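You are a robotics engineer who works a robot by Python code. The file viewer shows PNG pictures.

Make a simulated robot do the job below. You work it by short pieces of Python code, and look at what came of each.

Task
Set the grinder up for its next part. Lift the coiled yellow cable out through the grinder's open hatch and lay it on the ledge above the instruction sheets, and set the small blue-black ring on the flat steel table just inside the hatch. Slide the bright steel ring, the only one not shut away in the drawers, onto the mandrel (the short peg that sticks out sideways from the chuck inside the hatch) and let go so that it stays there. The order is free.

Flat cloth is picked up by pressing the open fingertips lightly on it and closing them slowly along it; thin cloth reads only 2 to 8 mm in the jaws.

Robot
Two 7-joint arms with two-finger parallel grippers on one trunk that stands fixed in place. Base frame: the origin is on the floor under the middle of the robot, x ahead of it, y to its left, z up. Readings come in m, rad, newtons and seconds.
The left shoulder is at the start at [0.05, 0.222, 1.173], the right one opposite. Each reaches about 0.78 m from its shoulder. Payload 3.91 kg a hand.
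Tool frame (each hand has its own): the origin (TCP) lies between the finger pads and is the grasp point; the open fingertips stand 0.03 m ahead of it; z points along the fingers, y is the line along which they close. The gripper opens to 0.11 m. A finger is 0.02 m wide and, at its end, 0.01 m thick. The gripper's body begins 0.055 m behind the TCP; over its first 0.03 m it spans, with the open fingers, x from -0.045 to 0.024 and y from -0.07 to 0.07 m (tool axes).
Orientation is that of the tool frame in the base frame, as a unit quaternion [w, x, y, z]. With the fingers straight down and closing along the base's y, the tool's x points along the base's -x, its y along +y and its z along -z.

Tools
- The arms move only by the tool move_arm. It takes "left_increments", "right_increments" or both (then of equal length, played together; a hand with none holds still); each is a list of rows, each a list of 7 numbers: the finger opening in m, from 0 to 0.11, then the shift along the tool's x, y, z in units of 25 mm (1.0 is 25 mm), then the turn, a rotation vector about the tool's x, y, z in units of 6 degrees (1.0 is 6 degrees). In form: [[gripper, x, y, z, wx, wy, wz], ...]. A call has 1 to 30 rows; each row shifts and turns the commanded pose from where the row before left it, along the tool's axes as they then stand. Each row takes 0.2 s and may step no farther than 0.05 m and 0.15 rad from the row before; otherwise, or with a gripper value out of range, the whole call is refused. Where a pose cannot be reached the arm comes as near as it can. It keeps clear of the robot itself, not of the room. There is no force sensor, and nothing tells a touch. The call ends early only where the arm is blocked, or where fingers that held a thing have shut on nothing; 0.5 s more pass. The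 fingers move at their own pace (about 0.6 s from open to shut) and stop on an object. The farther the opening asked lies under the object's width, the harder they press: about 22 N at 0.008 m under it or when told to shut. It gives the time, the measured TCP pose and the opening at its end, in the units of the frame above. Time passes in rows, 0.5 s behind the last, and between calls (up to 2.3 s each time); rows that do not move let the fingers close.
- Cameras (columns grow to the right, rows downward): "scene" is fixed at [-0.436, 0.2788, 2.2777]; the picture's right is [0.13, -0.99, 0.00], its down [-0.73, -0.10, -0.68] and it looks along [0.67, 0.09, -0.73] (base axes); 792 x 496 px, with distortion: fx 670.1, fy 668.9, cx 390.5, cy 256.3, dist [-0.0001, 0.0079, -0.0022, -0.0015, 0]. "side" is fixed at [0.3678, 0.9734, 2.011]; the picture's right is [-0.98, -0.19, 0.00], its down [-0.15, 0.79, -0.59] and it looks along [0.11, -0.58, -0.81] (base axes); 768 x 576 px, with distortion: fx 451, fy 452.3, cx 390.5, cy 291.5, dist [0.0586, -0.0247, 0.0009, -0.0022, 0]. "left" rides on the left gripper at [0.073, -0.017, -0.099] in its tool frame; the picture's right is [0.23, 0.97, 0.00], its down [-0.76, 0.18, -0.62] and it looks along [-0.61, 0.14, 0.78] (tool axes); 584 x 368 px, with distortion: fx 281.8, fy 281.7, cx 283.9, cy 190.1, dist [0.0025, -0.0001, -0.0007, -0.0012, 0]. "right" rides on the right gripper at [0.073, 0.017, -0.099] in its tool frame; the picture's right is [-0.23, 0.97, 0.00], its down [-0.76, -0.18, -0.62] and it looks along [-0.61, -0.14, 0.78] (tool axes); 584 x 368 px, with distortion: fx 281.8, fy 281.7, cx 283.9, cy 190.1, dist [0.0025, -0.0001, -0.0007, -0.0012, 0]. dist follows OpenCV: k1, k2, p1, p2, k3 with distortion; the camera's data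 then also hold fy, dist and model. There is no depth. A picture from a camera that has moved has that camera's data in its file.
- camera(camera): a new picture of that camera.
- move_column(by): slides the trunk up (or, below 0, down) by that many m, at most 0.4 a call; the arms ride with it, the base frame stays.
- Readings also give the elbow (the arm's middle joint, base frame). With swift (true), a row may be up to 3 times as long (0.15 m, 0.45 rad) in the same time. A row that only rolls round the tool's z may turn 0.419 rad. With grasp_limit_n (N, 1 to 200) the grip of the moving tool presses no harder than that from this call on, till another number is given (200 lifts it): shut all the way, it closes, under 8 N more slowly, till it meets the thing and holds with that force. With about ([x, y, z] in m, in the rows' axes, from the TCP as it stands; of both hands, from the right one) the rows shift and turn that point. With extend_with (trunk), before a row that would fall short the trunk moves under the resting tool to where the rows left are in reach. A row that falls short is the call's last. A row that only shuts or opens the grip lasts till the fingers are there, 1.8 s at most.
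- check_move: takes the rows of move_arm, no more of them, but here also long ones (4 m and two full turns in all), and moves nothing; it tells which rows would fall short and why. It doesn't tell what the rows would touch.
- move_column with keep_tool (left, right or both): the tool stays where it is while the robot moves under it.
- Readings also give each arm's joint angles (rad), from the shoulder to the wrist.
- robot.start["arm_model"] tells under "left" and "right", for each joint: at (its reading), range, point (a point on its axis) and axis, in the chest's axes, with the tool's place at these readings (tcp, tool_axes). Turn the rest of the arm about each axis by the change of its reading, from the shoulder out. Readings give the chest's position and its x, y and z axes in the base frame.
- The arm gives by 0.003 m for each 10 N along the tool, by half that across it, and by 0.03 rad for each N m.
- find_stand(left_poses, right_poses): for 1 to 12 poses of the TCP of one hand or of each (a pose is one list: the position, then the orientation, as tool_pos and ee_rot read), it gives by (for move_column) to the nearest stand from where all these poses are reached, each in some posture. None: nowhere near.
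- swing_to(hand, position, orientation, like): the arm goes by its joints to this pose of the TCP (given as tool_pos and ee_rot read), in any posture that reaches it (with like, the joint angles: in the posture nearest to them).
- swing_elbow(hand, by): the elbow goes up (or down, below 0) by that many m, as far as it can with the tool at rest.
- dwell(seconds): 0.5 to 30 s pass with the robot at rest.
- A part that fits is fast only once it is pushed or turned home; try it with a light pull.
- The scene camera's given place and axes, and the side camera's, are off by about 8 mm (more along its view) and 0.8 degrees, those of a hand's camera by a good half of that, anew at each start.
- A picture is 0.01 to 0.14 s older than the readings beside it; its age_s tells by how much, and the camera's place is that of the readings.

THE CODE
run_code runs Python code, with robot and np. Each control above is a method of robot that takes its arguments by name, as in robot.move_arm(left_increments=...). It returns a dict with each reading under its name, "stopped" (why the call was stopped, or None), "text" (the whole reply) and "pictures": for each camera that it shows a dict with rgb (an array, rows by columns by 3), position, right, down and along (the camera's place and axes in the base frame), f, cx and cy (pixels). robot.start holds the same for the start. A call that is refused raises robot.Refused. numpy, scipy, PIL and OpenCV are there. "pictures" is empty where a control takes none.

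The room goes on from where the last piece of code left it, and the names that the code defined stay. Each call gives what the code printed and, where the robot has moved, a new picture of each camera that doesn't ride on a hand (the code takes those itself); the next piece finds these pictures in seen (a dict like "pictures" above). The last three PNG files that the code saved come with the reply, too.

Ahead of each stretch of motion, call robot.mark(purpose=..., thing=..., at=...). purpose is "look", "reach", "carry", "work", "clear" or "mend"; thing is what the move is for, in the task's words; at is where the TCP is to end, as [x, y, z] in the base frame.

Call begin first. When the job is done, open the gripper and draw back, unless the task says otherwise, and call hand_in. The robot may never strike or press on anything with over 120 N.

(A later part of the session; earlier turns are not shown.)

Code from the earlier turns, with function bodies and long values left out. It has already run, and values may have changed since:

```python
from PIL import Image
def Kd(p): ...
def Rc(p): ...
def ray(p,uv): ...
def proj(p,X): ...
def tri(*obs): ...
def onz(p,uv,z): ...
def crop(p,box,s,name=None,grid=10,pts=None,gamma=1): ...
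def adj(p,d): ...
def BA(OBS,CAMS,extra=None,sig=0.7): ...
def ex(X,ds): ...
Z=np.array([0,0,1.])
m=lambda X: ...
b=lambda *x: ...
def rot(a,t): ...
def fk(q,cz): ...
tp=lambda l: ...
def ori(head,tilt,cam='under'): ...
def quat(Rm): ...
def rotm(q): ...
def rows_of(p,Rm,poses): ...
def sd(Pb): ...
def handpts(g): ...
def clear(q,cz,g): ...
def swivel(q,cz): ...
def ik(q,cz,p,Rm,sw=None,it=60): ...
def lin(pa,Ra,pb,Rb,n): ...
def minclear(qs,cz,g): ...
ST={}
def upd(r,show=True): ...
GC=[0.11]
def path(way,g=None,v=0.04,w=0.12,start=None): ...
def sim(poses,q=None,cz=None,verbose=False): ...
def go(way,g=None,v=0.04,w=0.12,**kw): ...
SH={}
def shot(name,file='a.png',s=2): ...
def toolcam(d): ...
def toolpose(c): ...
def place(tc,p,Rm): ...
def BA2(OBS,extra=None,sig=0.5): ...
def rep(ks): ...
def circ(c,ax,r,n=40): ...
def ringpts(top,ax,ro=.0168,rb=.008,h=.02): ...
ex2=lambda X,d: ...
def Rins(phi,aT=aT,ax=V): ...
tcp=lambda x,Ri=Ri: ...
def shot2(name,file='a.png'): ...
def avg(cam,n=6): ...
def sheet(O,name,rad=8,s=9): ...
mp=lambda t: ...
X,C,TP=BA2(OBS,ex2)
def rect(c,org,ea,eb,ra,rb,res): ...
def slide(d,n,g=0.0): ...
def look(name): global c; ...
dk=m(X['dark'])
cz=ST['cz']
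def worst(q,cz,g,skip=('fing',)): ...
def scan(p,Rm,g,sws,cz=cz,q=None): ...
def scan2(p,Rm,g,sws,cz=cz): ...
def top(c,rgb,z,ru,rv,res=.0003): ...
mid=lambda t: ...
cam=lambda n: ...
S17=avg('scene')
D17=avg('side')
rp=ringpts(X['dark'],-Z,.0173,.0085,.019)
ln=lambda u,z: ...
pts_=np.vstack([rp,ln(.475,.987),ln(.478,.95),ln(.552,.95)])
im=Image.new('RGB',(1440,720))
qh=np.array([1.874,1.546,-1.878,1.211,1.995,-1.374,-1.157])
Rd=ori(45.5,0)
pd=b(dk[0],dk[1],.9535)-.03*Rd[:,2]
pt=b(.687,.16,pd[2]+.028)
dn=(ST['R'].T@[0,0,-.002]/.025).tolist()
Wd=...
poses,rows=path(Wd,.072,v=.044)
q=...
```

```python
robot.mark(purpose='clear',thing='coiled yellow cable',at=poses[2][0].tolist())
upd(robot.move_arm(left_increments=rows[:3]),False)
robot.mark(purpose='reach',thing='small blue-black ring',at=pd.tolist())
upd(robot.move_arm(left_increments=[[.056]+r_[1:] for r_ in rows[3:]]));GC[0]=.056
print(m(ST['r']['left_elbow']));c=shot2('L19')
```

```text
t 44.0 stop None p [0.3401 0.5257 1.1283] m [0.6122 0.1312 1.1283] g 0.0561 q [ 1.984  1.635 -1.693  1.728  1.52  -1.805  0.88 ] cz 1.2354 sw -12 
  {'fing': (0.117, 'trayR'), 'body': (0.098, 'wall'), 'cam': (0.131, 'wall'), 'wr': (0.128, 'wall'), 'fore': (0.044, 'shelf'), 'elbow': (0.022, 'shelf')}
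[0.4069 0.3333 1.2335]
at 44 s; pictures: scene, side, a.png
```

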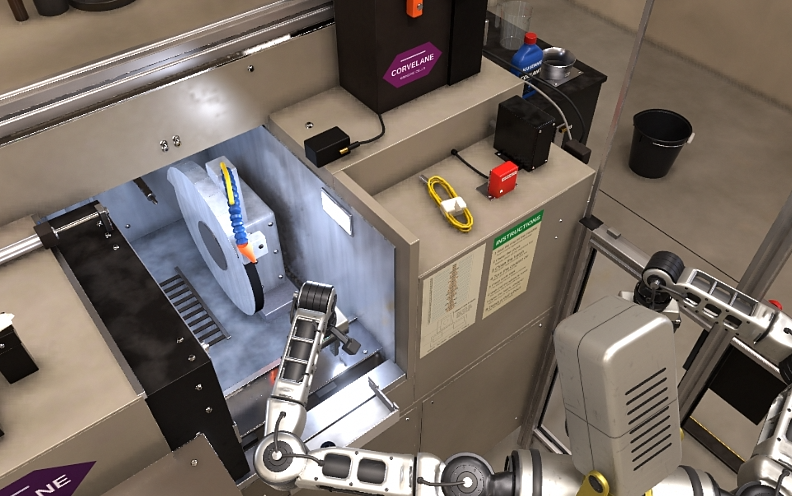

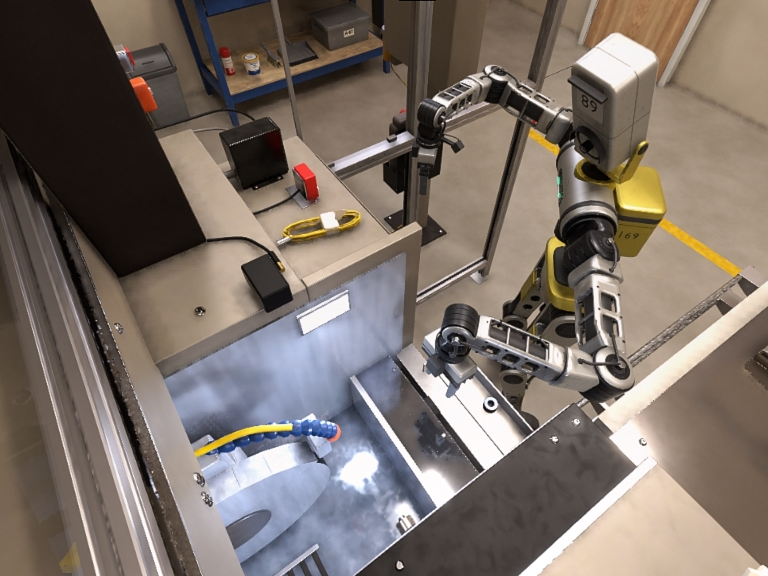

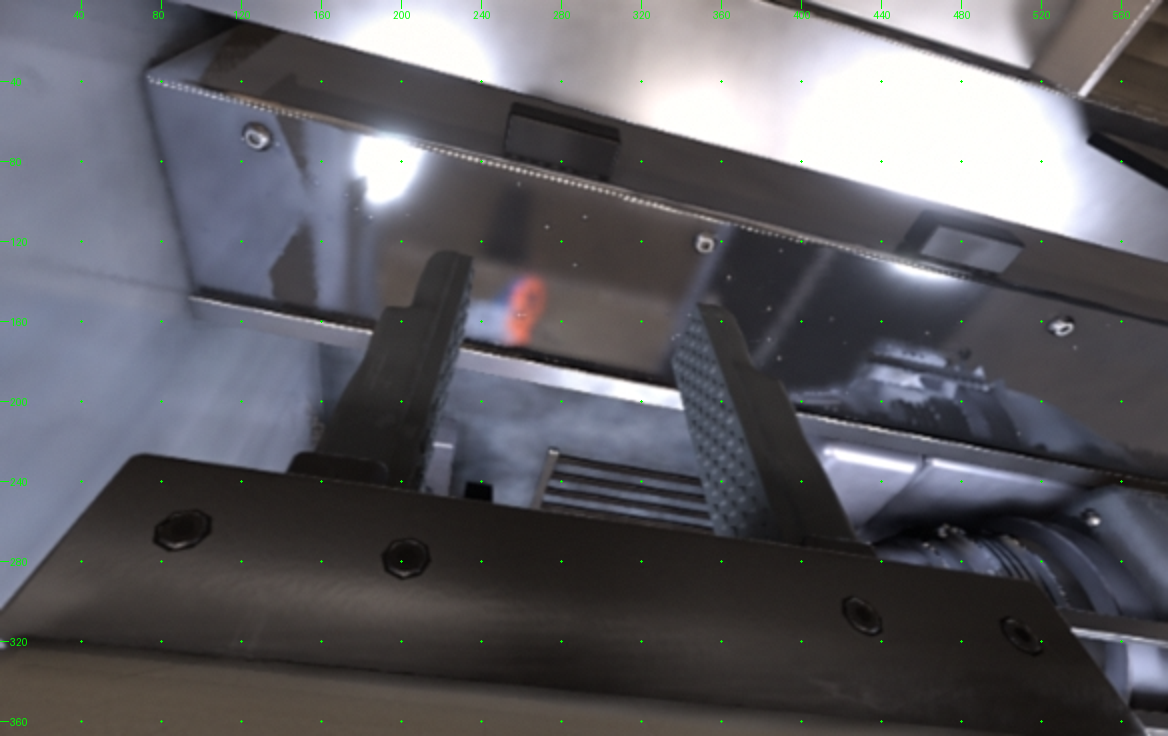

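```python
r=upd(robot.swing_elbow(hand='left',by=0.18));print(m(r['left_elbow']));print(r['text'][:400])
```

```text
t 47.3 stop None p [0.3401 0.5261 1.1285] m [0.6125 0.1315 1.1285] g 0.0561 q [ 0.049  2.22  -0.412  1.724  2.15  -1.133  0.695] cz 1.236 sw 40 
  {'fing': (0.117, 'trayR'), 'body': (0.098, 'wall'), 'cam': (0.131, 'wall'), 'wr': (0.128, 'wall'), 'fore': (0.119, 'hood'), 'elbow': (0.13, 'shelf')}
[0.3731 0.2869 1.4103]
time_s: 47.3
left_tool_pos: [0.3401, 0.5261, 1.1285]
left_ee_rot: [0.04, -0.388, 0.921, 0.015]
left_grip_width: 0.0561
left_joint angles: [0.049, 2.22, -0.412, 1.724, 2.15, -1.133, 0.695]
left_elbow: [0.0609, 0.4667, 1.4103]
right_tool_pos: [0.4633, -0.1167, 1.1389]
right_ee_rot: [0.0, 0.0, 1.0, 0.0]
right_grip_width: 0.1098
right_joint angles: [1.775, 0.539, -1.55, 1.6, -1.391, 1.691, -2.068]
rig
at 47 s; pictures: scene, side
```

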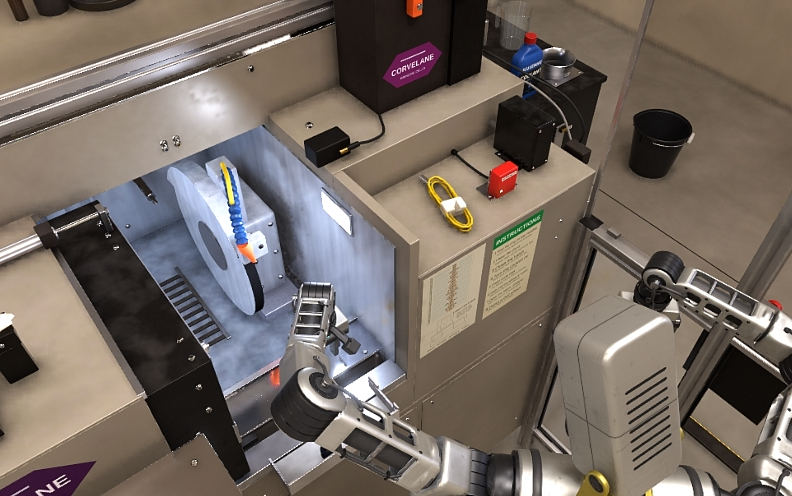

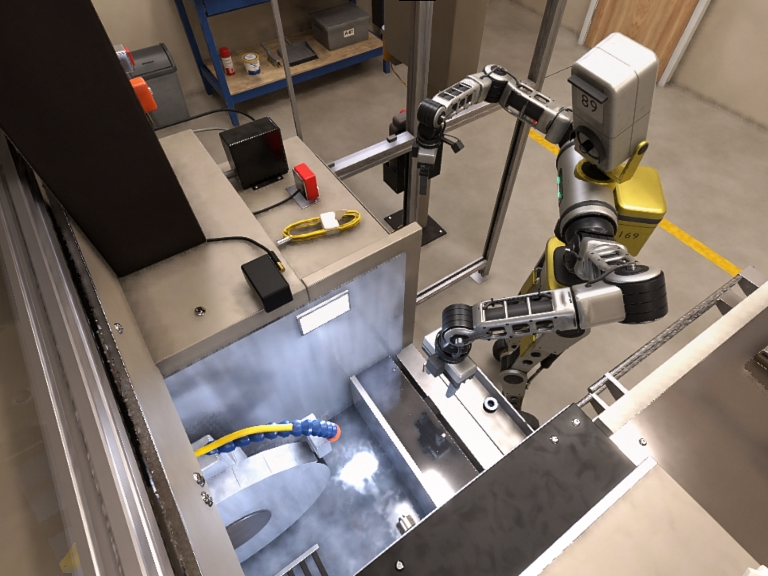

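```python
pre=pd+b(.002,0,.05)
W=[(pre,Rd)];poses,rows=path(W,.056,v=.035);q=sim(poses);t=robot.check_move(left_increments=rows)['text'];print(t)
if 'every row' in t and worst(q,cz,.056)[0][0]>.05:
    go(W,.056,v=.035);c=shot2('L20');print(m(ST['r']['left_elbow']))
    crop(c,(230,20,370,130),9,'b.png',5,proj(c,ringpts(X['dark'],-Z,.0173,.0085,.019)),gamma=.6)
```

```text
n 6 err 0.0 q [ 0.32  2.3  -1.    2.12  2.03 -0.81  0.67] sw 49 {'fing': (0.022, 'trayfront'), 'body': (0.075, 'handles'), 'cam': (0.106, 'handles'), 'wr': (0.113, 'handles'), 'fore': (0.113, 'shelf'), 'elbow': (0.112, 'shelf')}
every row is in reach
t 49.0 stop None p [0.2124 0.4987 1.0336] m [0.5028 0.2024 1.0336] g 0.0561 q [ 0.307  2.307 -0.991  2.126  2.026 -0.794  0.679] cz 1.2356 sw 50 
  {'fing': (0.021, 'trayfront'), 'body': (0.074, 'handles'), 'cam': (0.106, 'handles'), 'wr': (0.112, 'handles'), 'fore': (0.116, 'shelf'), 'elbow': (0.116, 'shelf')}
  err mm [-0.5  0.6  0.1] deg [-0.12 -0.3  -0.04]
[0.3234 0.3189 1.4166]
at 49 s; pictures: scene, side, a.png, b.png
```

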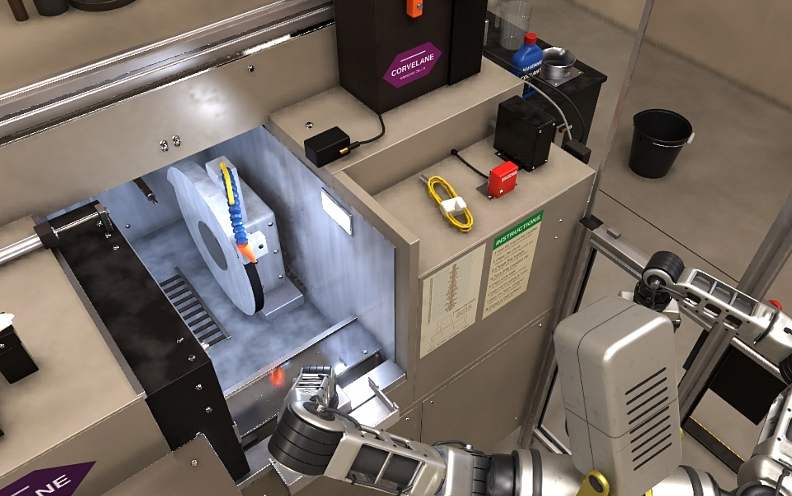

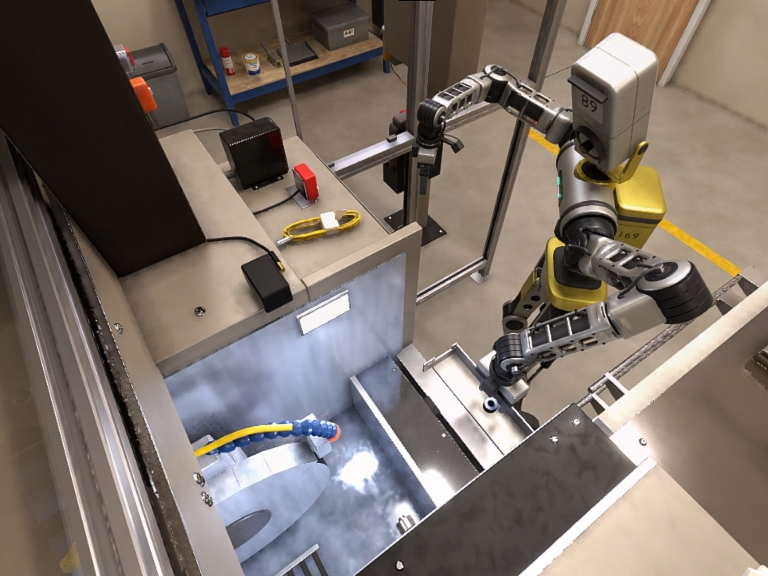

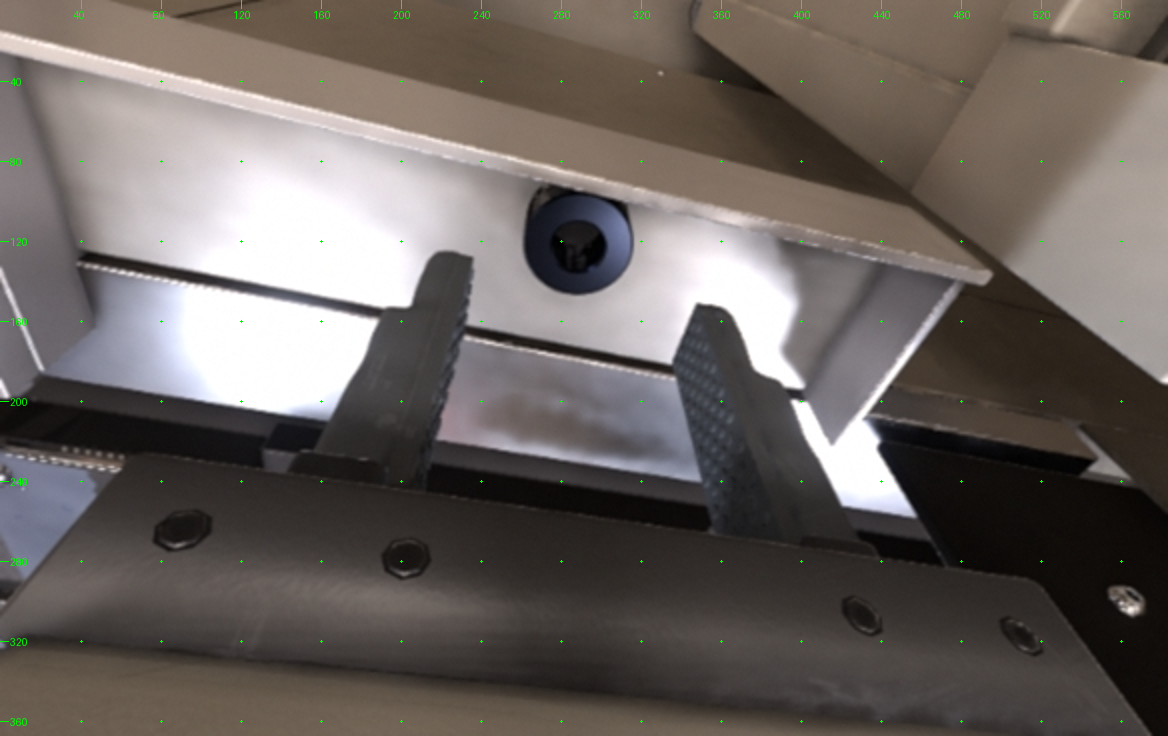

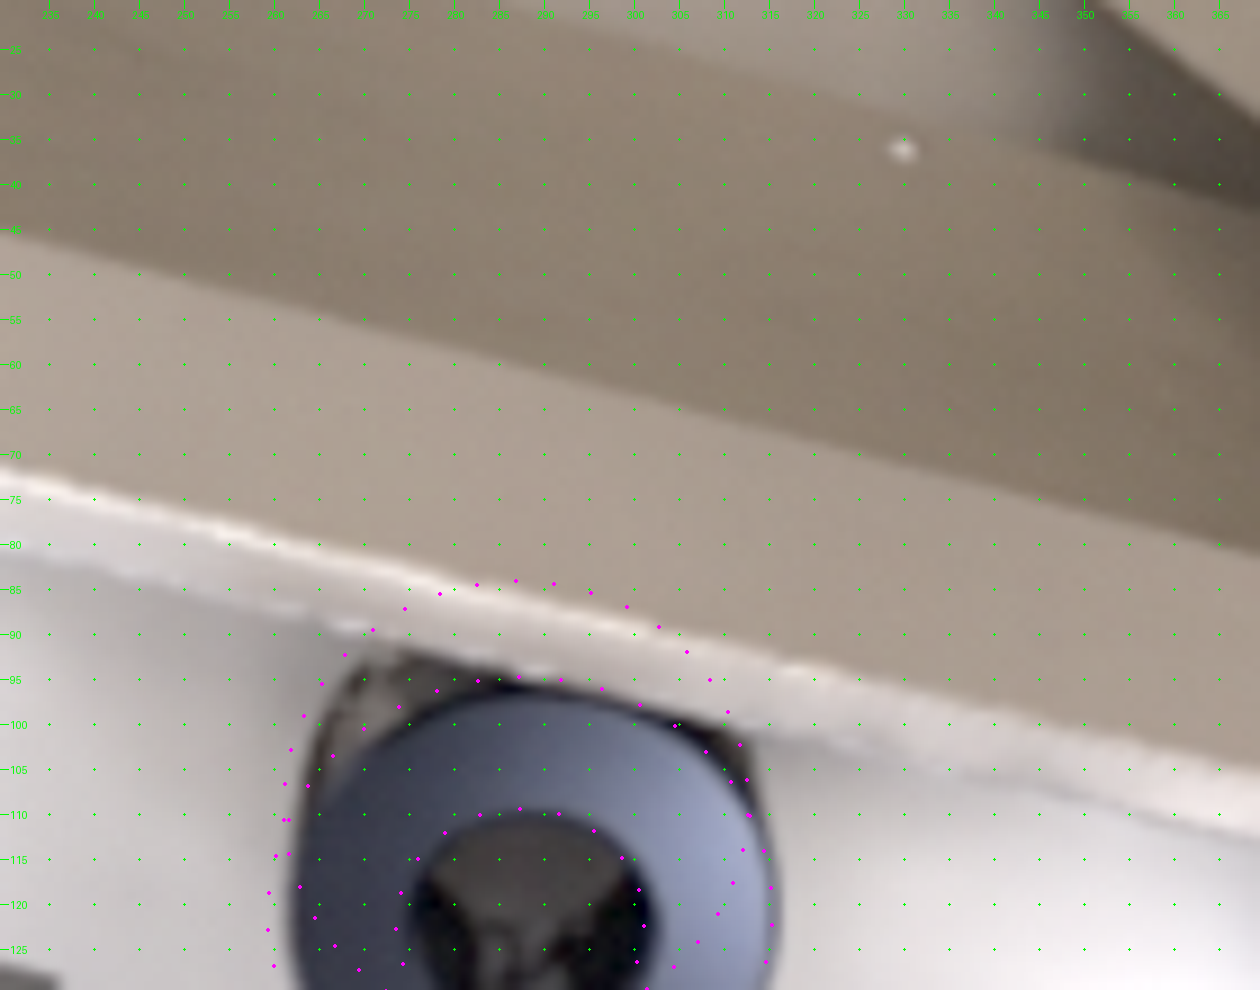

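```python
xd,e=tri((c,(288.8,121.5)),(C['D'],(490,403)));print(m(xd),e)
xr=onz(c,(288.8,121.5),.968);pd=np.r_[xr[:2],.9835]+b(.0005,0,0);print(m(pd))
poses,rows=path([(pd,Rd)],.056,v=.018,start=toolpose(SH['L20']))
rows+=[[.056,0,0,0,0,0,0],[0.0,0,0,0,0,0,0]]
upd(robot.move_arm(left_increments=rows));GC[0]=0.0
c=shot2('L21')
```

```text
[0.5003 0.2022 0.9681] [0.0003785019293710419, 0.0003785019293709855]
[0.5007 0.2025 0.9835]
t 51.1 stop None p [0.2115 0.4958 0.983 ] m [0.5001 0.201  0.983 ] g 0.0334 q [ 0.209  2.189 -1.019  2.103  1.897 -0.684  0.77 ] cz 1.2356 sw 53 
  {'fing': (0.003, 'trayfloor'), 'body': (0.053, 'trayfront'), 'cam': (0.098, 'handles'), 'wr': (0.091, 'trayfront'), 'fore': (0.1, 'shelf'), 'elbow': (0.097, 'shelf')}
at 51 s; pictures: scene, side, a.png
```

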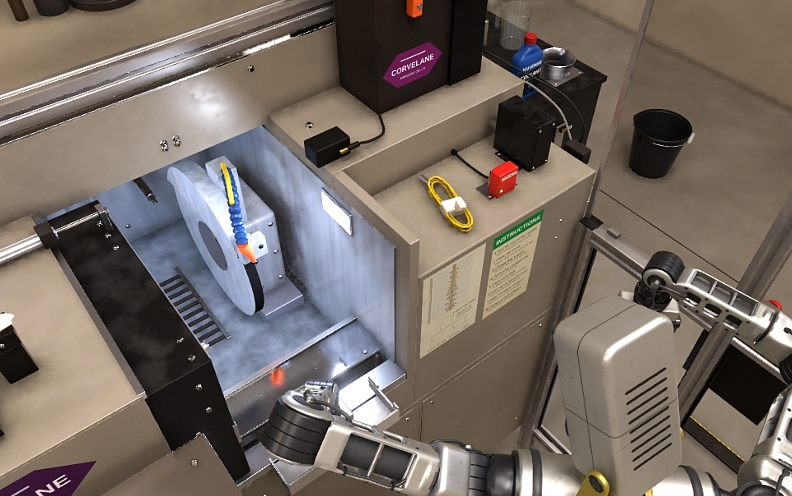

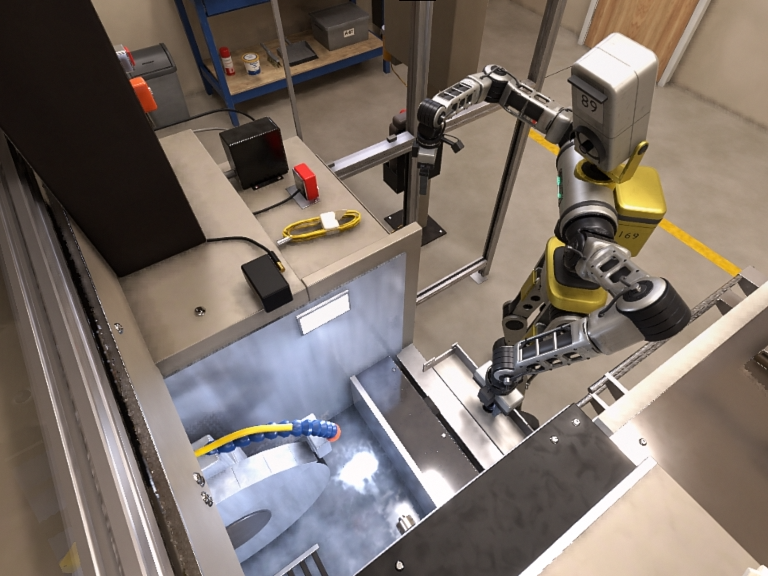

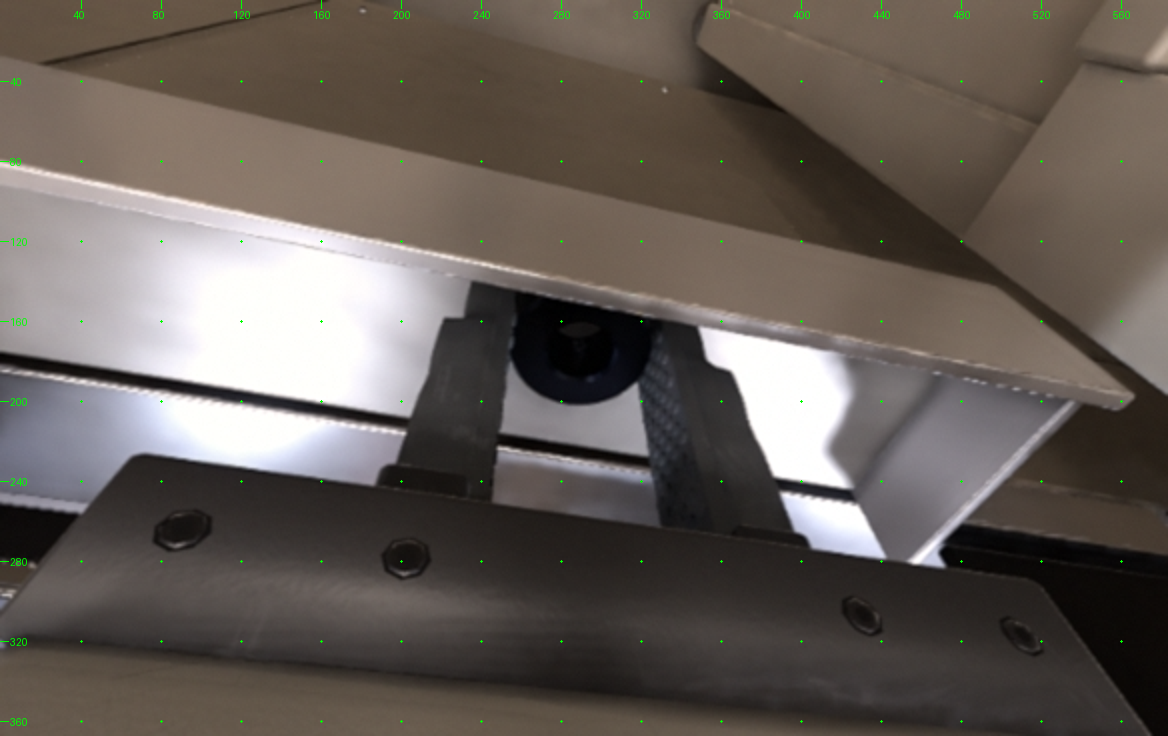

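```python
pt=b(.687,.165,1.0112)
W=[(pd+b(.008,0,.05),Rd),(b(.59,.184,1.05),Rd),(pt+b(-.012,.002,.03),Rd),(pt+[0,0,.008],Rd)]
poses,rows=path(W,0.0,v=.032);sim([(a,b_,.034) for a,b_,_ in poses]);t=robot.check_move(left_increments=rows)['text'];print(t)
if 'every row' in t:
    robot.mark(purpose='carry',thing='small blue-black ring',at=pt.tolist())
    go(W,0.0,v=.032);c=shot2('L22');p22,R22=toolpose(SH['L22']);print(m(p22))
    crop(c,(220,80,370,215),8,'b.png',10,proj(C['T'],ringpts(np.array([0,0,.015]),Z,.0173,.0085,.019)),gamma=.55)
```

```text
n 10 err 0.0 q [-0.54  1.89  0.06  1.25  2.01 -1.2   0.49] sw 32 {'fing': (0.011, 'trayfront'), 'body': (0.074, 'handles'), 'cam': (0.098, 'handles'), 'wr': (0.102, 'handles'), 'fore': (0.067, 'hood'), 'elbow': (0.068, 'shelf')}
every row is in reach
t 53.6 stop None p [0.3667 0.6029 1.0184] m [0.6856 0.167  1.0184] g 0.0334 q [-0.51   1.89   0.012  1.269  2.025 -1.185  0.49 ] cz 1.2346 sw 33 
  {'fing': (0.011, 'table'), 'body': (0.092, 'rail'), 'cam': (0.135, 'table'), 'wr': (0.134, 'table'), 'fore': (0.071, 'hood'), 'elbow': (0.081, 'shelf')}
  err mm [-2.4  0.4 -0.8] deg [ 0.21  0.09 -0.3 ]
[0.6852 0.1676 1.0182]
at 54 s; pictures: scene, side, a.png, b.png
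```

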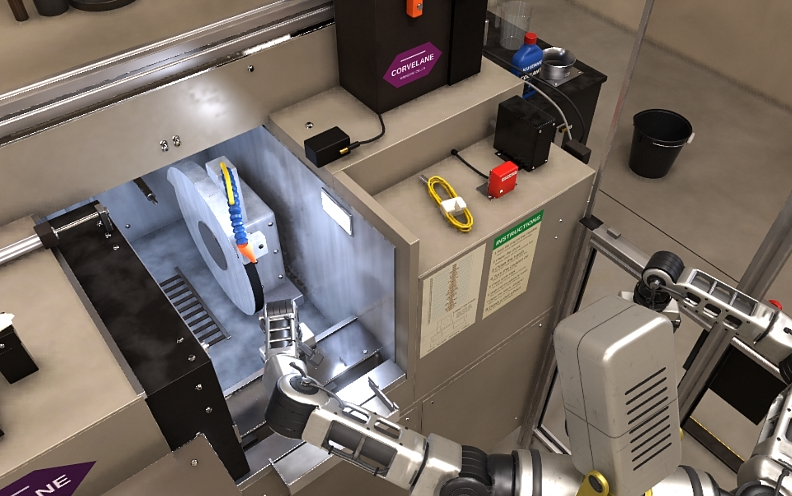

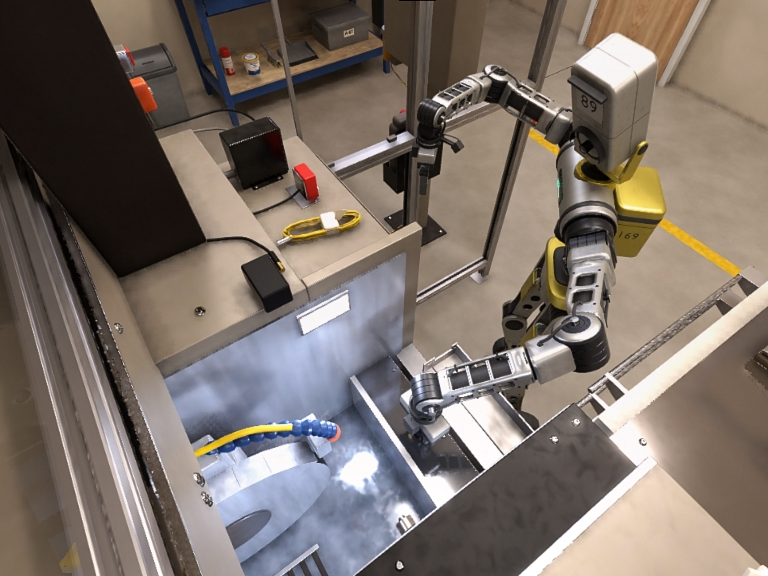

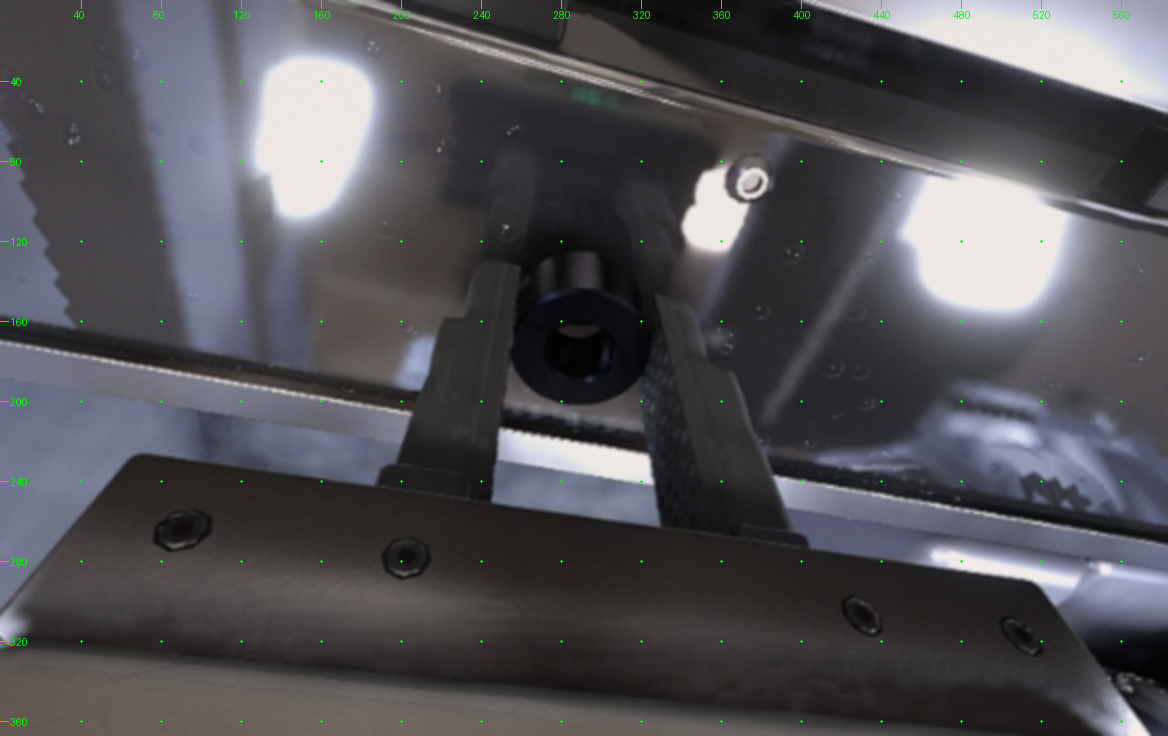

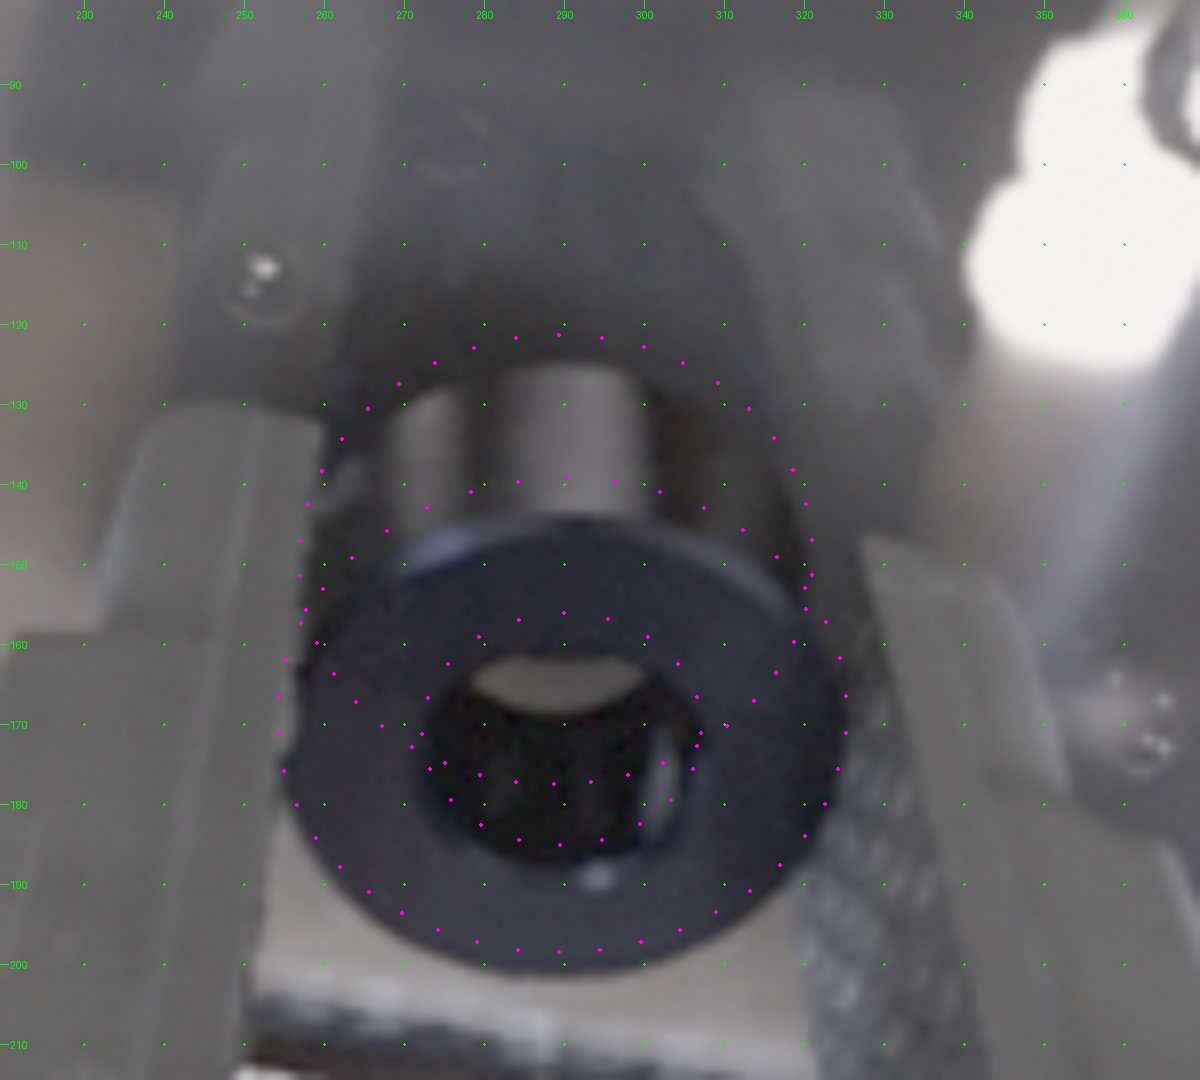

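```python
upd(robot.move_arm(left_increments=[[0,0,0,.16,0,0,0],[0,0,0,.11,0,0,0],[0,0,0,.06,0,0,0],[0,0,0,0,0,0,0]]))
robot.mark(purpose='clear',thing='small blue-black ring',at=b(.5,.13,1.13).tolist())
upd(robot.move_arm(left_increments=[[.07,0,0,0,0,0,0]]));GC[0]=.07
W=[(ST['p']+[0,0,.05],Rd),(b(.62,.155,1.11),Rd),(b(.5,.13,1.13),Rd)]
poses,rows=path(W,.09,v=.035);q=sim(poses,verbose=True);print(robot.check_move(left_increments=rows)['text'])
c=shot2('L23')
```

```text
t 54.8 stop None p [0.3654 0.6046 1.0103] m [0.6859 0.1691 1.0103] g 0.0334 q [-0.546  1.888  0.03   1.26   2.03  -1.168  0.487] cz 1.2346 sw 34 
  {'fing': (0.005, 'table'), 'body': (0.085, 'rail'), 'cam': (0.128, 'table'), 'wr': (0.127, 'table'), 'fore': (0.071, 'hood'), 'elbow': (0.082, 'shelf')}
t 55.3 stop None p [0.3656 0.6046 1.0104] m [0.686  0.169  1.0104] g 0.0702 q [-0.548  1.888  0.031  1.26   2.032 -1.168  0.485] cz 1.2346 sw 34 
  {'fing': (0.004, 'table'), 'body': (0.084, 'rail'), 'cam': (0.128, 'table'), 'wr': (0.127, 'table'), 'fore': (0.071, 'hood'), 'elbow': (0.082, 'shelf')}
[0.686 0.169 1.033] [-0.46  1.9  -0.    1.26  2.02 -1.23  0.48] 32 0.0 ((0.028, 'table'), 'fing')
[0.686 0.169 1.057] [-0.38  1.91 -0.03  1.26  2.02 -1.28  0.48] 30 0.0 ((0.052, 'table'), 'fing')
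[0.676 0.167 1.079] [-0.25  1.92 -0.09  1.31  2.   -1.34  0.51] 28 0.0 ((0.07, 'hood'), 'fore')
[0.643 0.16  1.101] [ 0.05  1.94 -0.28  1.5   1.96 -1.38  0.62] 24 0.0 ((0.064, 'shelf'), 'elbow')
[0.608 0.152 1.114] [ 0.23  2.   -0.43  1.67  1.98 -1.37  0.71] 24 0.0 ((0.063, 'shelf'), 'elbow')
[0.576 0.146 1.122] [ 0.34  2.07 -0.51  1.81  2.01 -1.34  0.77] 26 0.0 ((0.069, 'shelf'), 'elbow')
[0.547 0.14  1.127] [ 0.41  2.14 -0.56  1.94  2.03 -1.32  0.83] 27 0.0 ((0.075, 'shelf'), 'elbow')
[0.522 0.135 1.129] [ 0.46  2.19 -0.59  2.04  2.05 -1.3   0.88] 28 0.0 ((0.08, 'shelf'), 'elbow')
[0.5  0.13 1.13] [ 0.49  2.23 -0.6   2.12  2.06 -1.28  0.92] 29 0.0 ((0.084, 'shelf'), 'elbow')
n 9 err 0.0 q [ 0.49  2.23 -0.6   2.12  2.06 -1.28  0.92] sw 29 {'fing': (0.028, 'table'), 'body': (0.098, 'wall'), 'cam': (0.151, 'table'), 'wr': (0.132, 'nozzle'), 'fore': (0.07, 'hood'), 'elbow': (0.063, 'shelf')}
every row is in reach
at 55 s; pictures: scene, side, a.png
```

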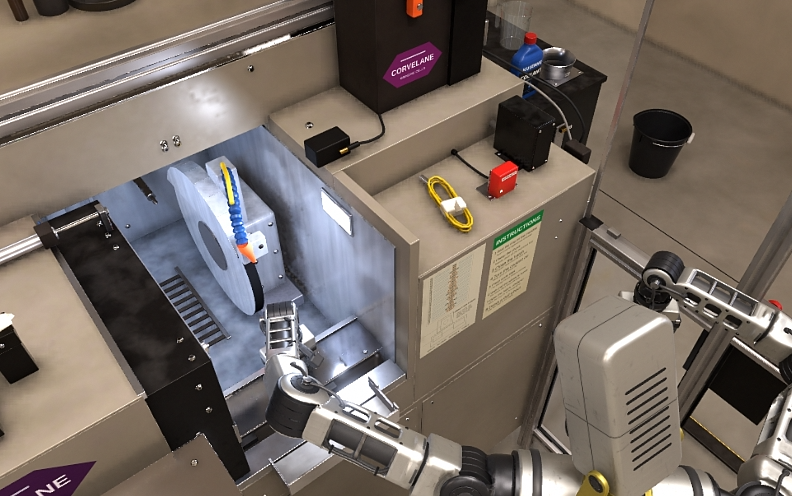

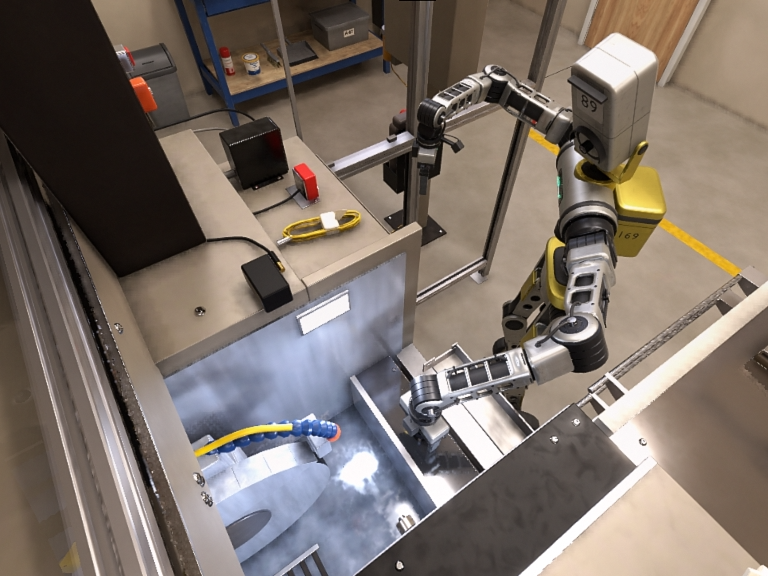

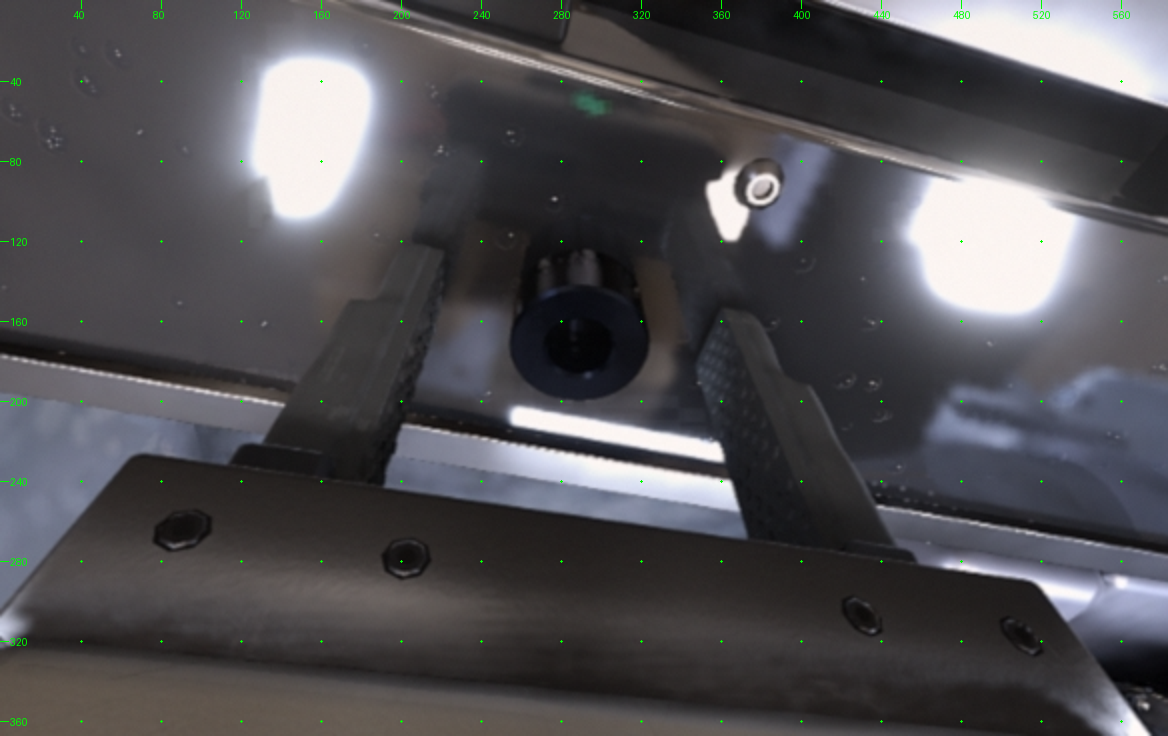

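```python
go(W,.11,v=.035);c=shot2('L24')
Df=avg('side');crop(Df,(340,340,540,560),5,'b.png',0)
```

```text
t 57.7 stop None p [0.262  0.4433 1.131 ] m [0.4987 0.1282 1.131 ] g 0.1101 q [ 0.447  2.265 -0.593  2.14   2.086 -1.225  0.913] cz 1.235 sw 32 
  {'fing': (0.102, 'wall'), 'body': (0.095, 'wall'), 'cam': (0.178, 'wall'), 'wr': (0.133, 'wall'), 'fore': (0.125, 'shelf'), 'elbow': (0.098, 'shelf')}
  err mm [ 0.4 -2.2  1. ] deg [-0.03 -0.51  0.22]
at 58 s; pictures: scene, side, a.png, b.png
```

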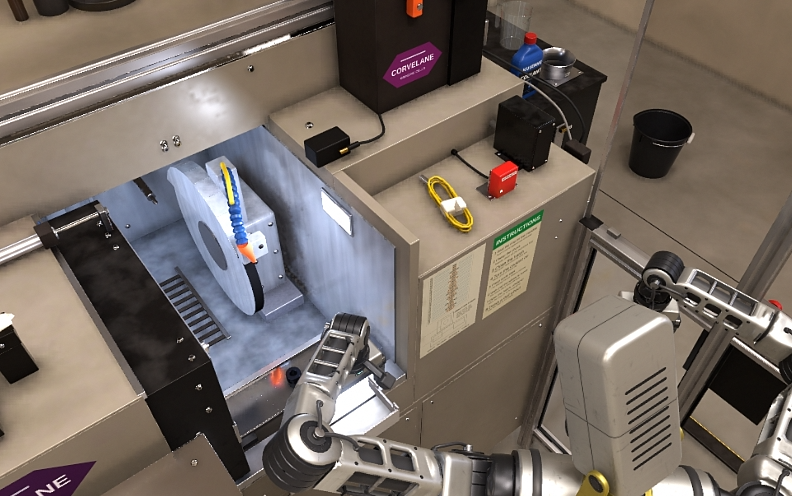

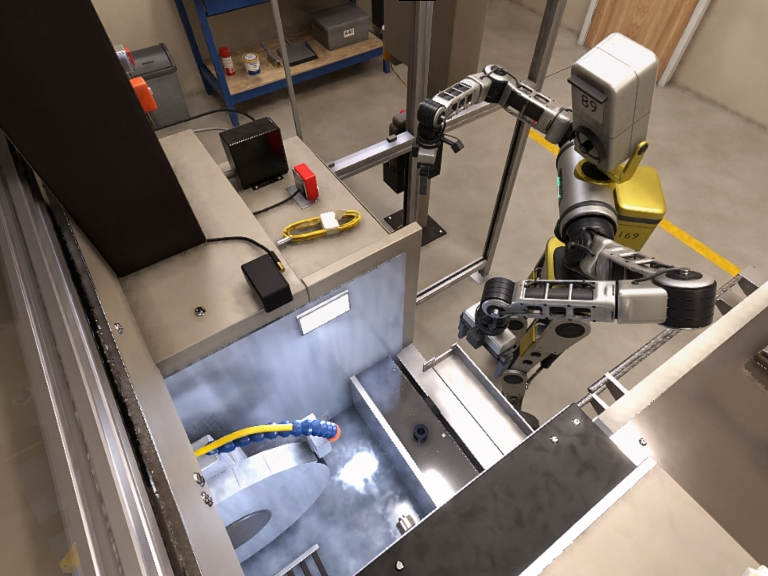

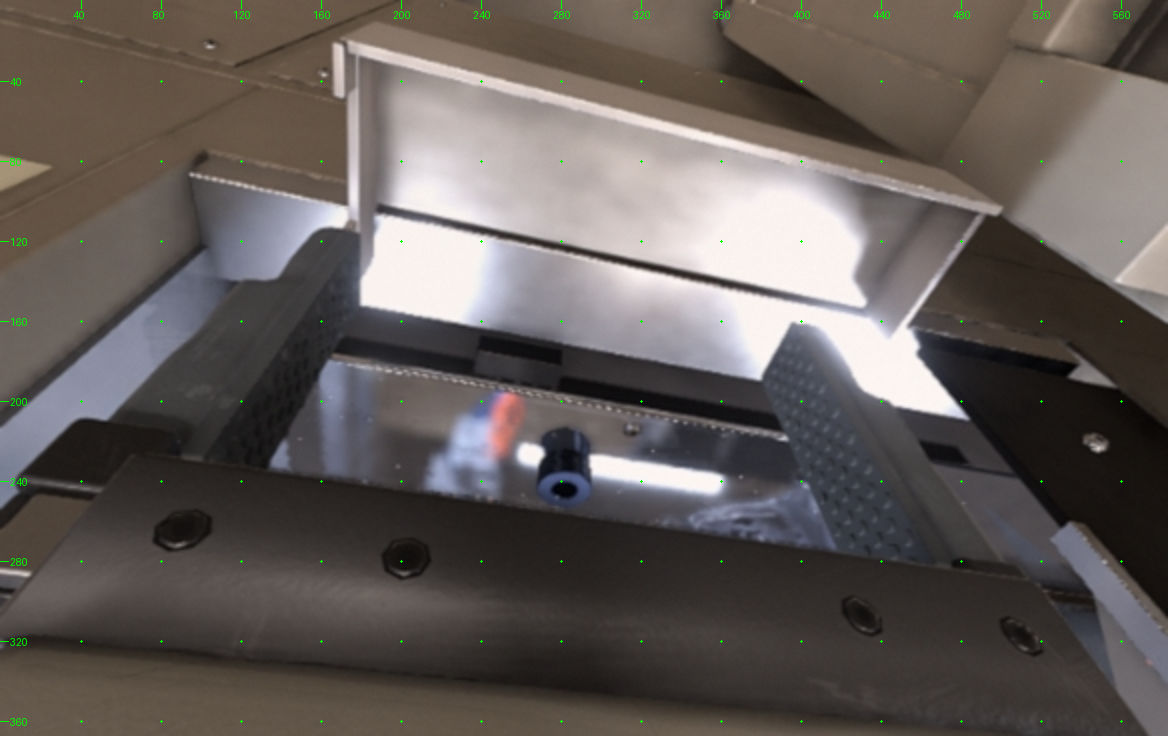

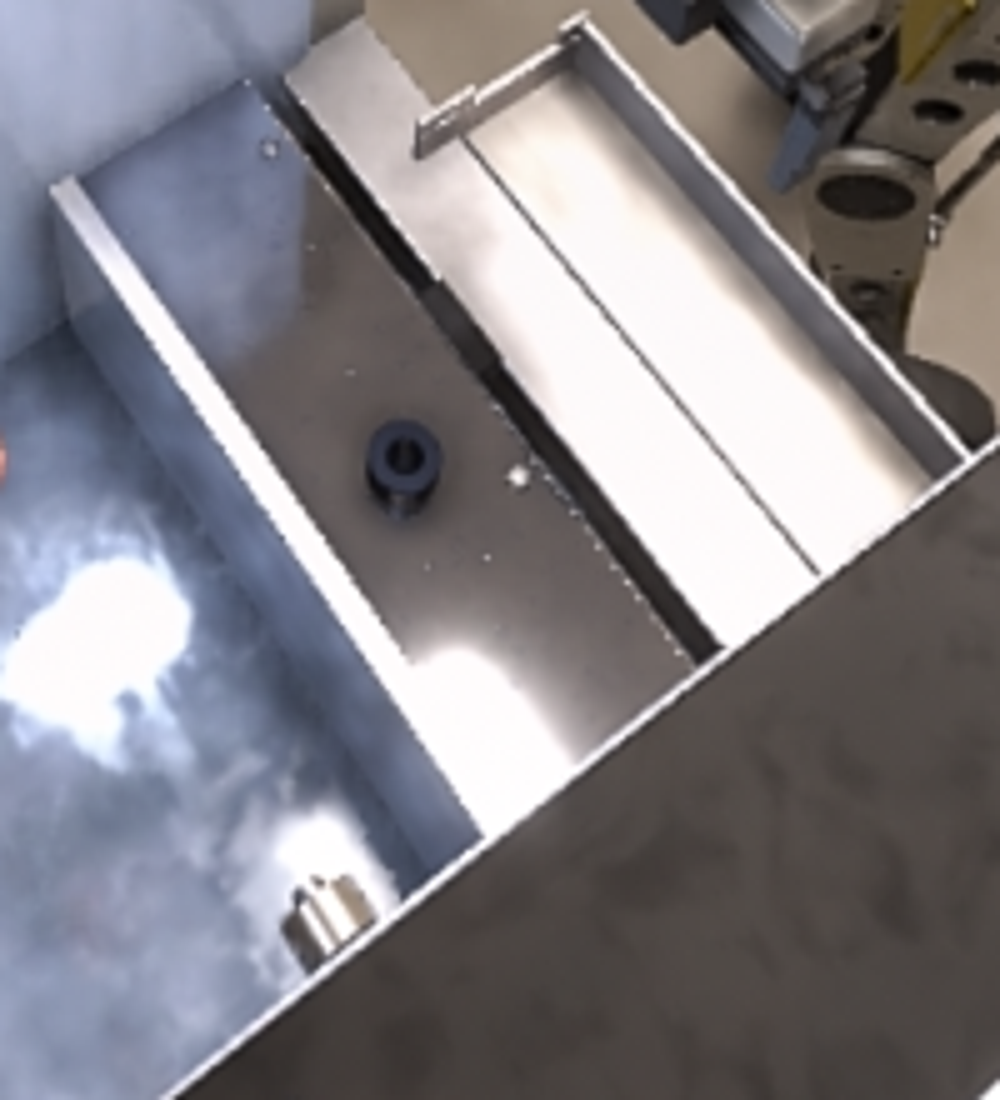

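Request:
hand_in()

```text
Handed in.
```

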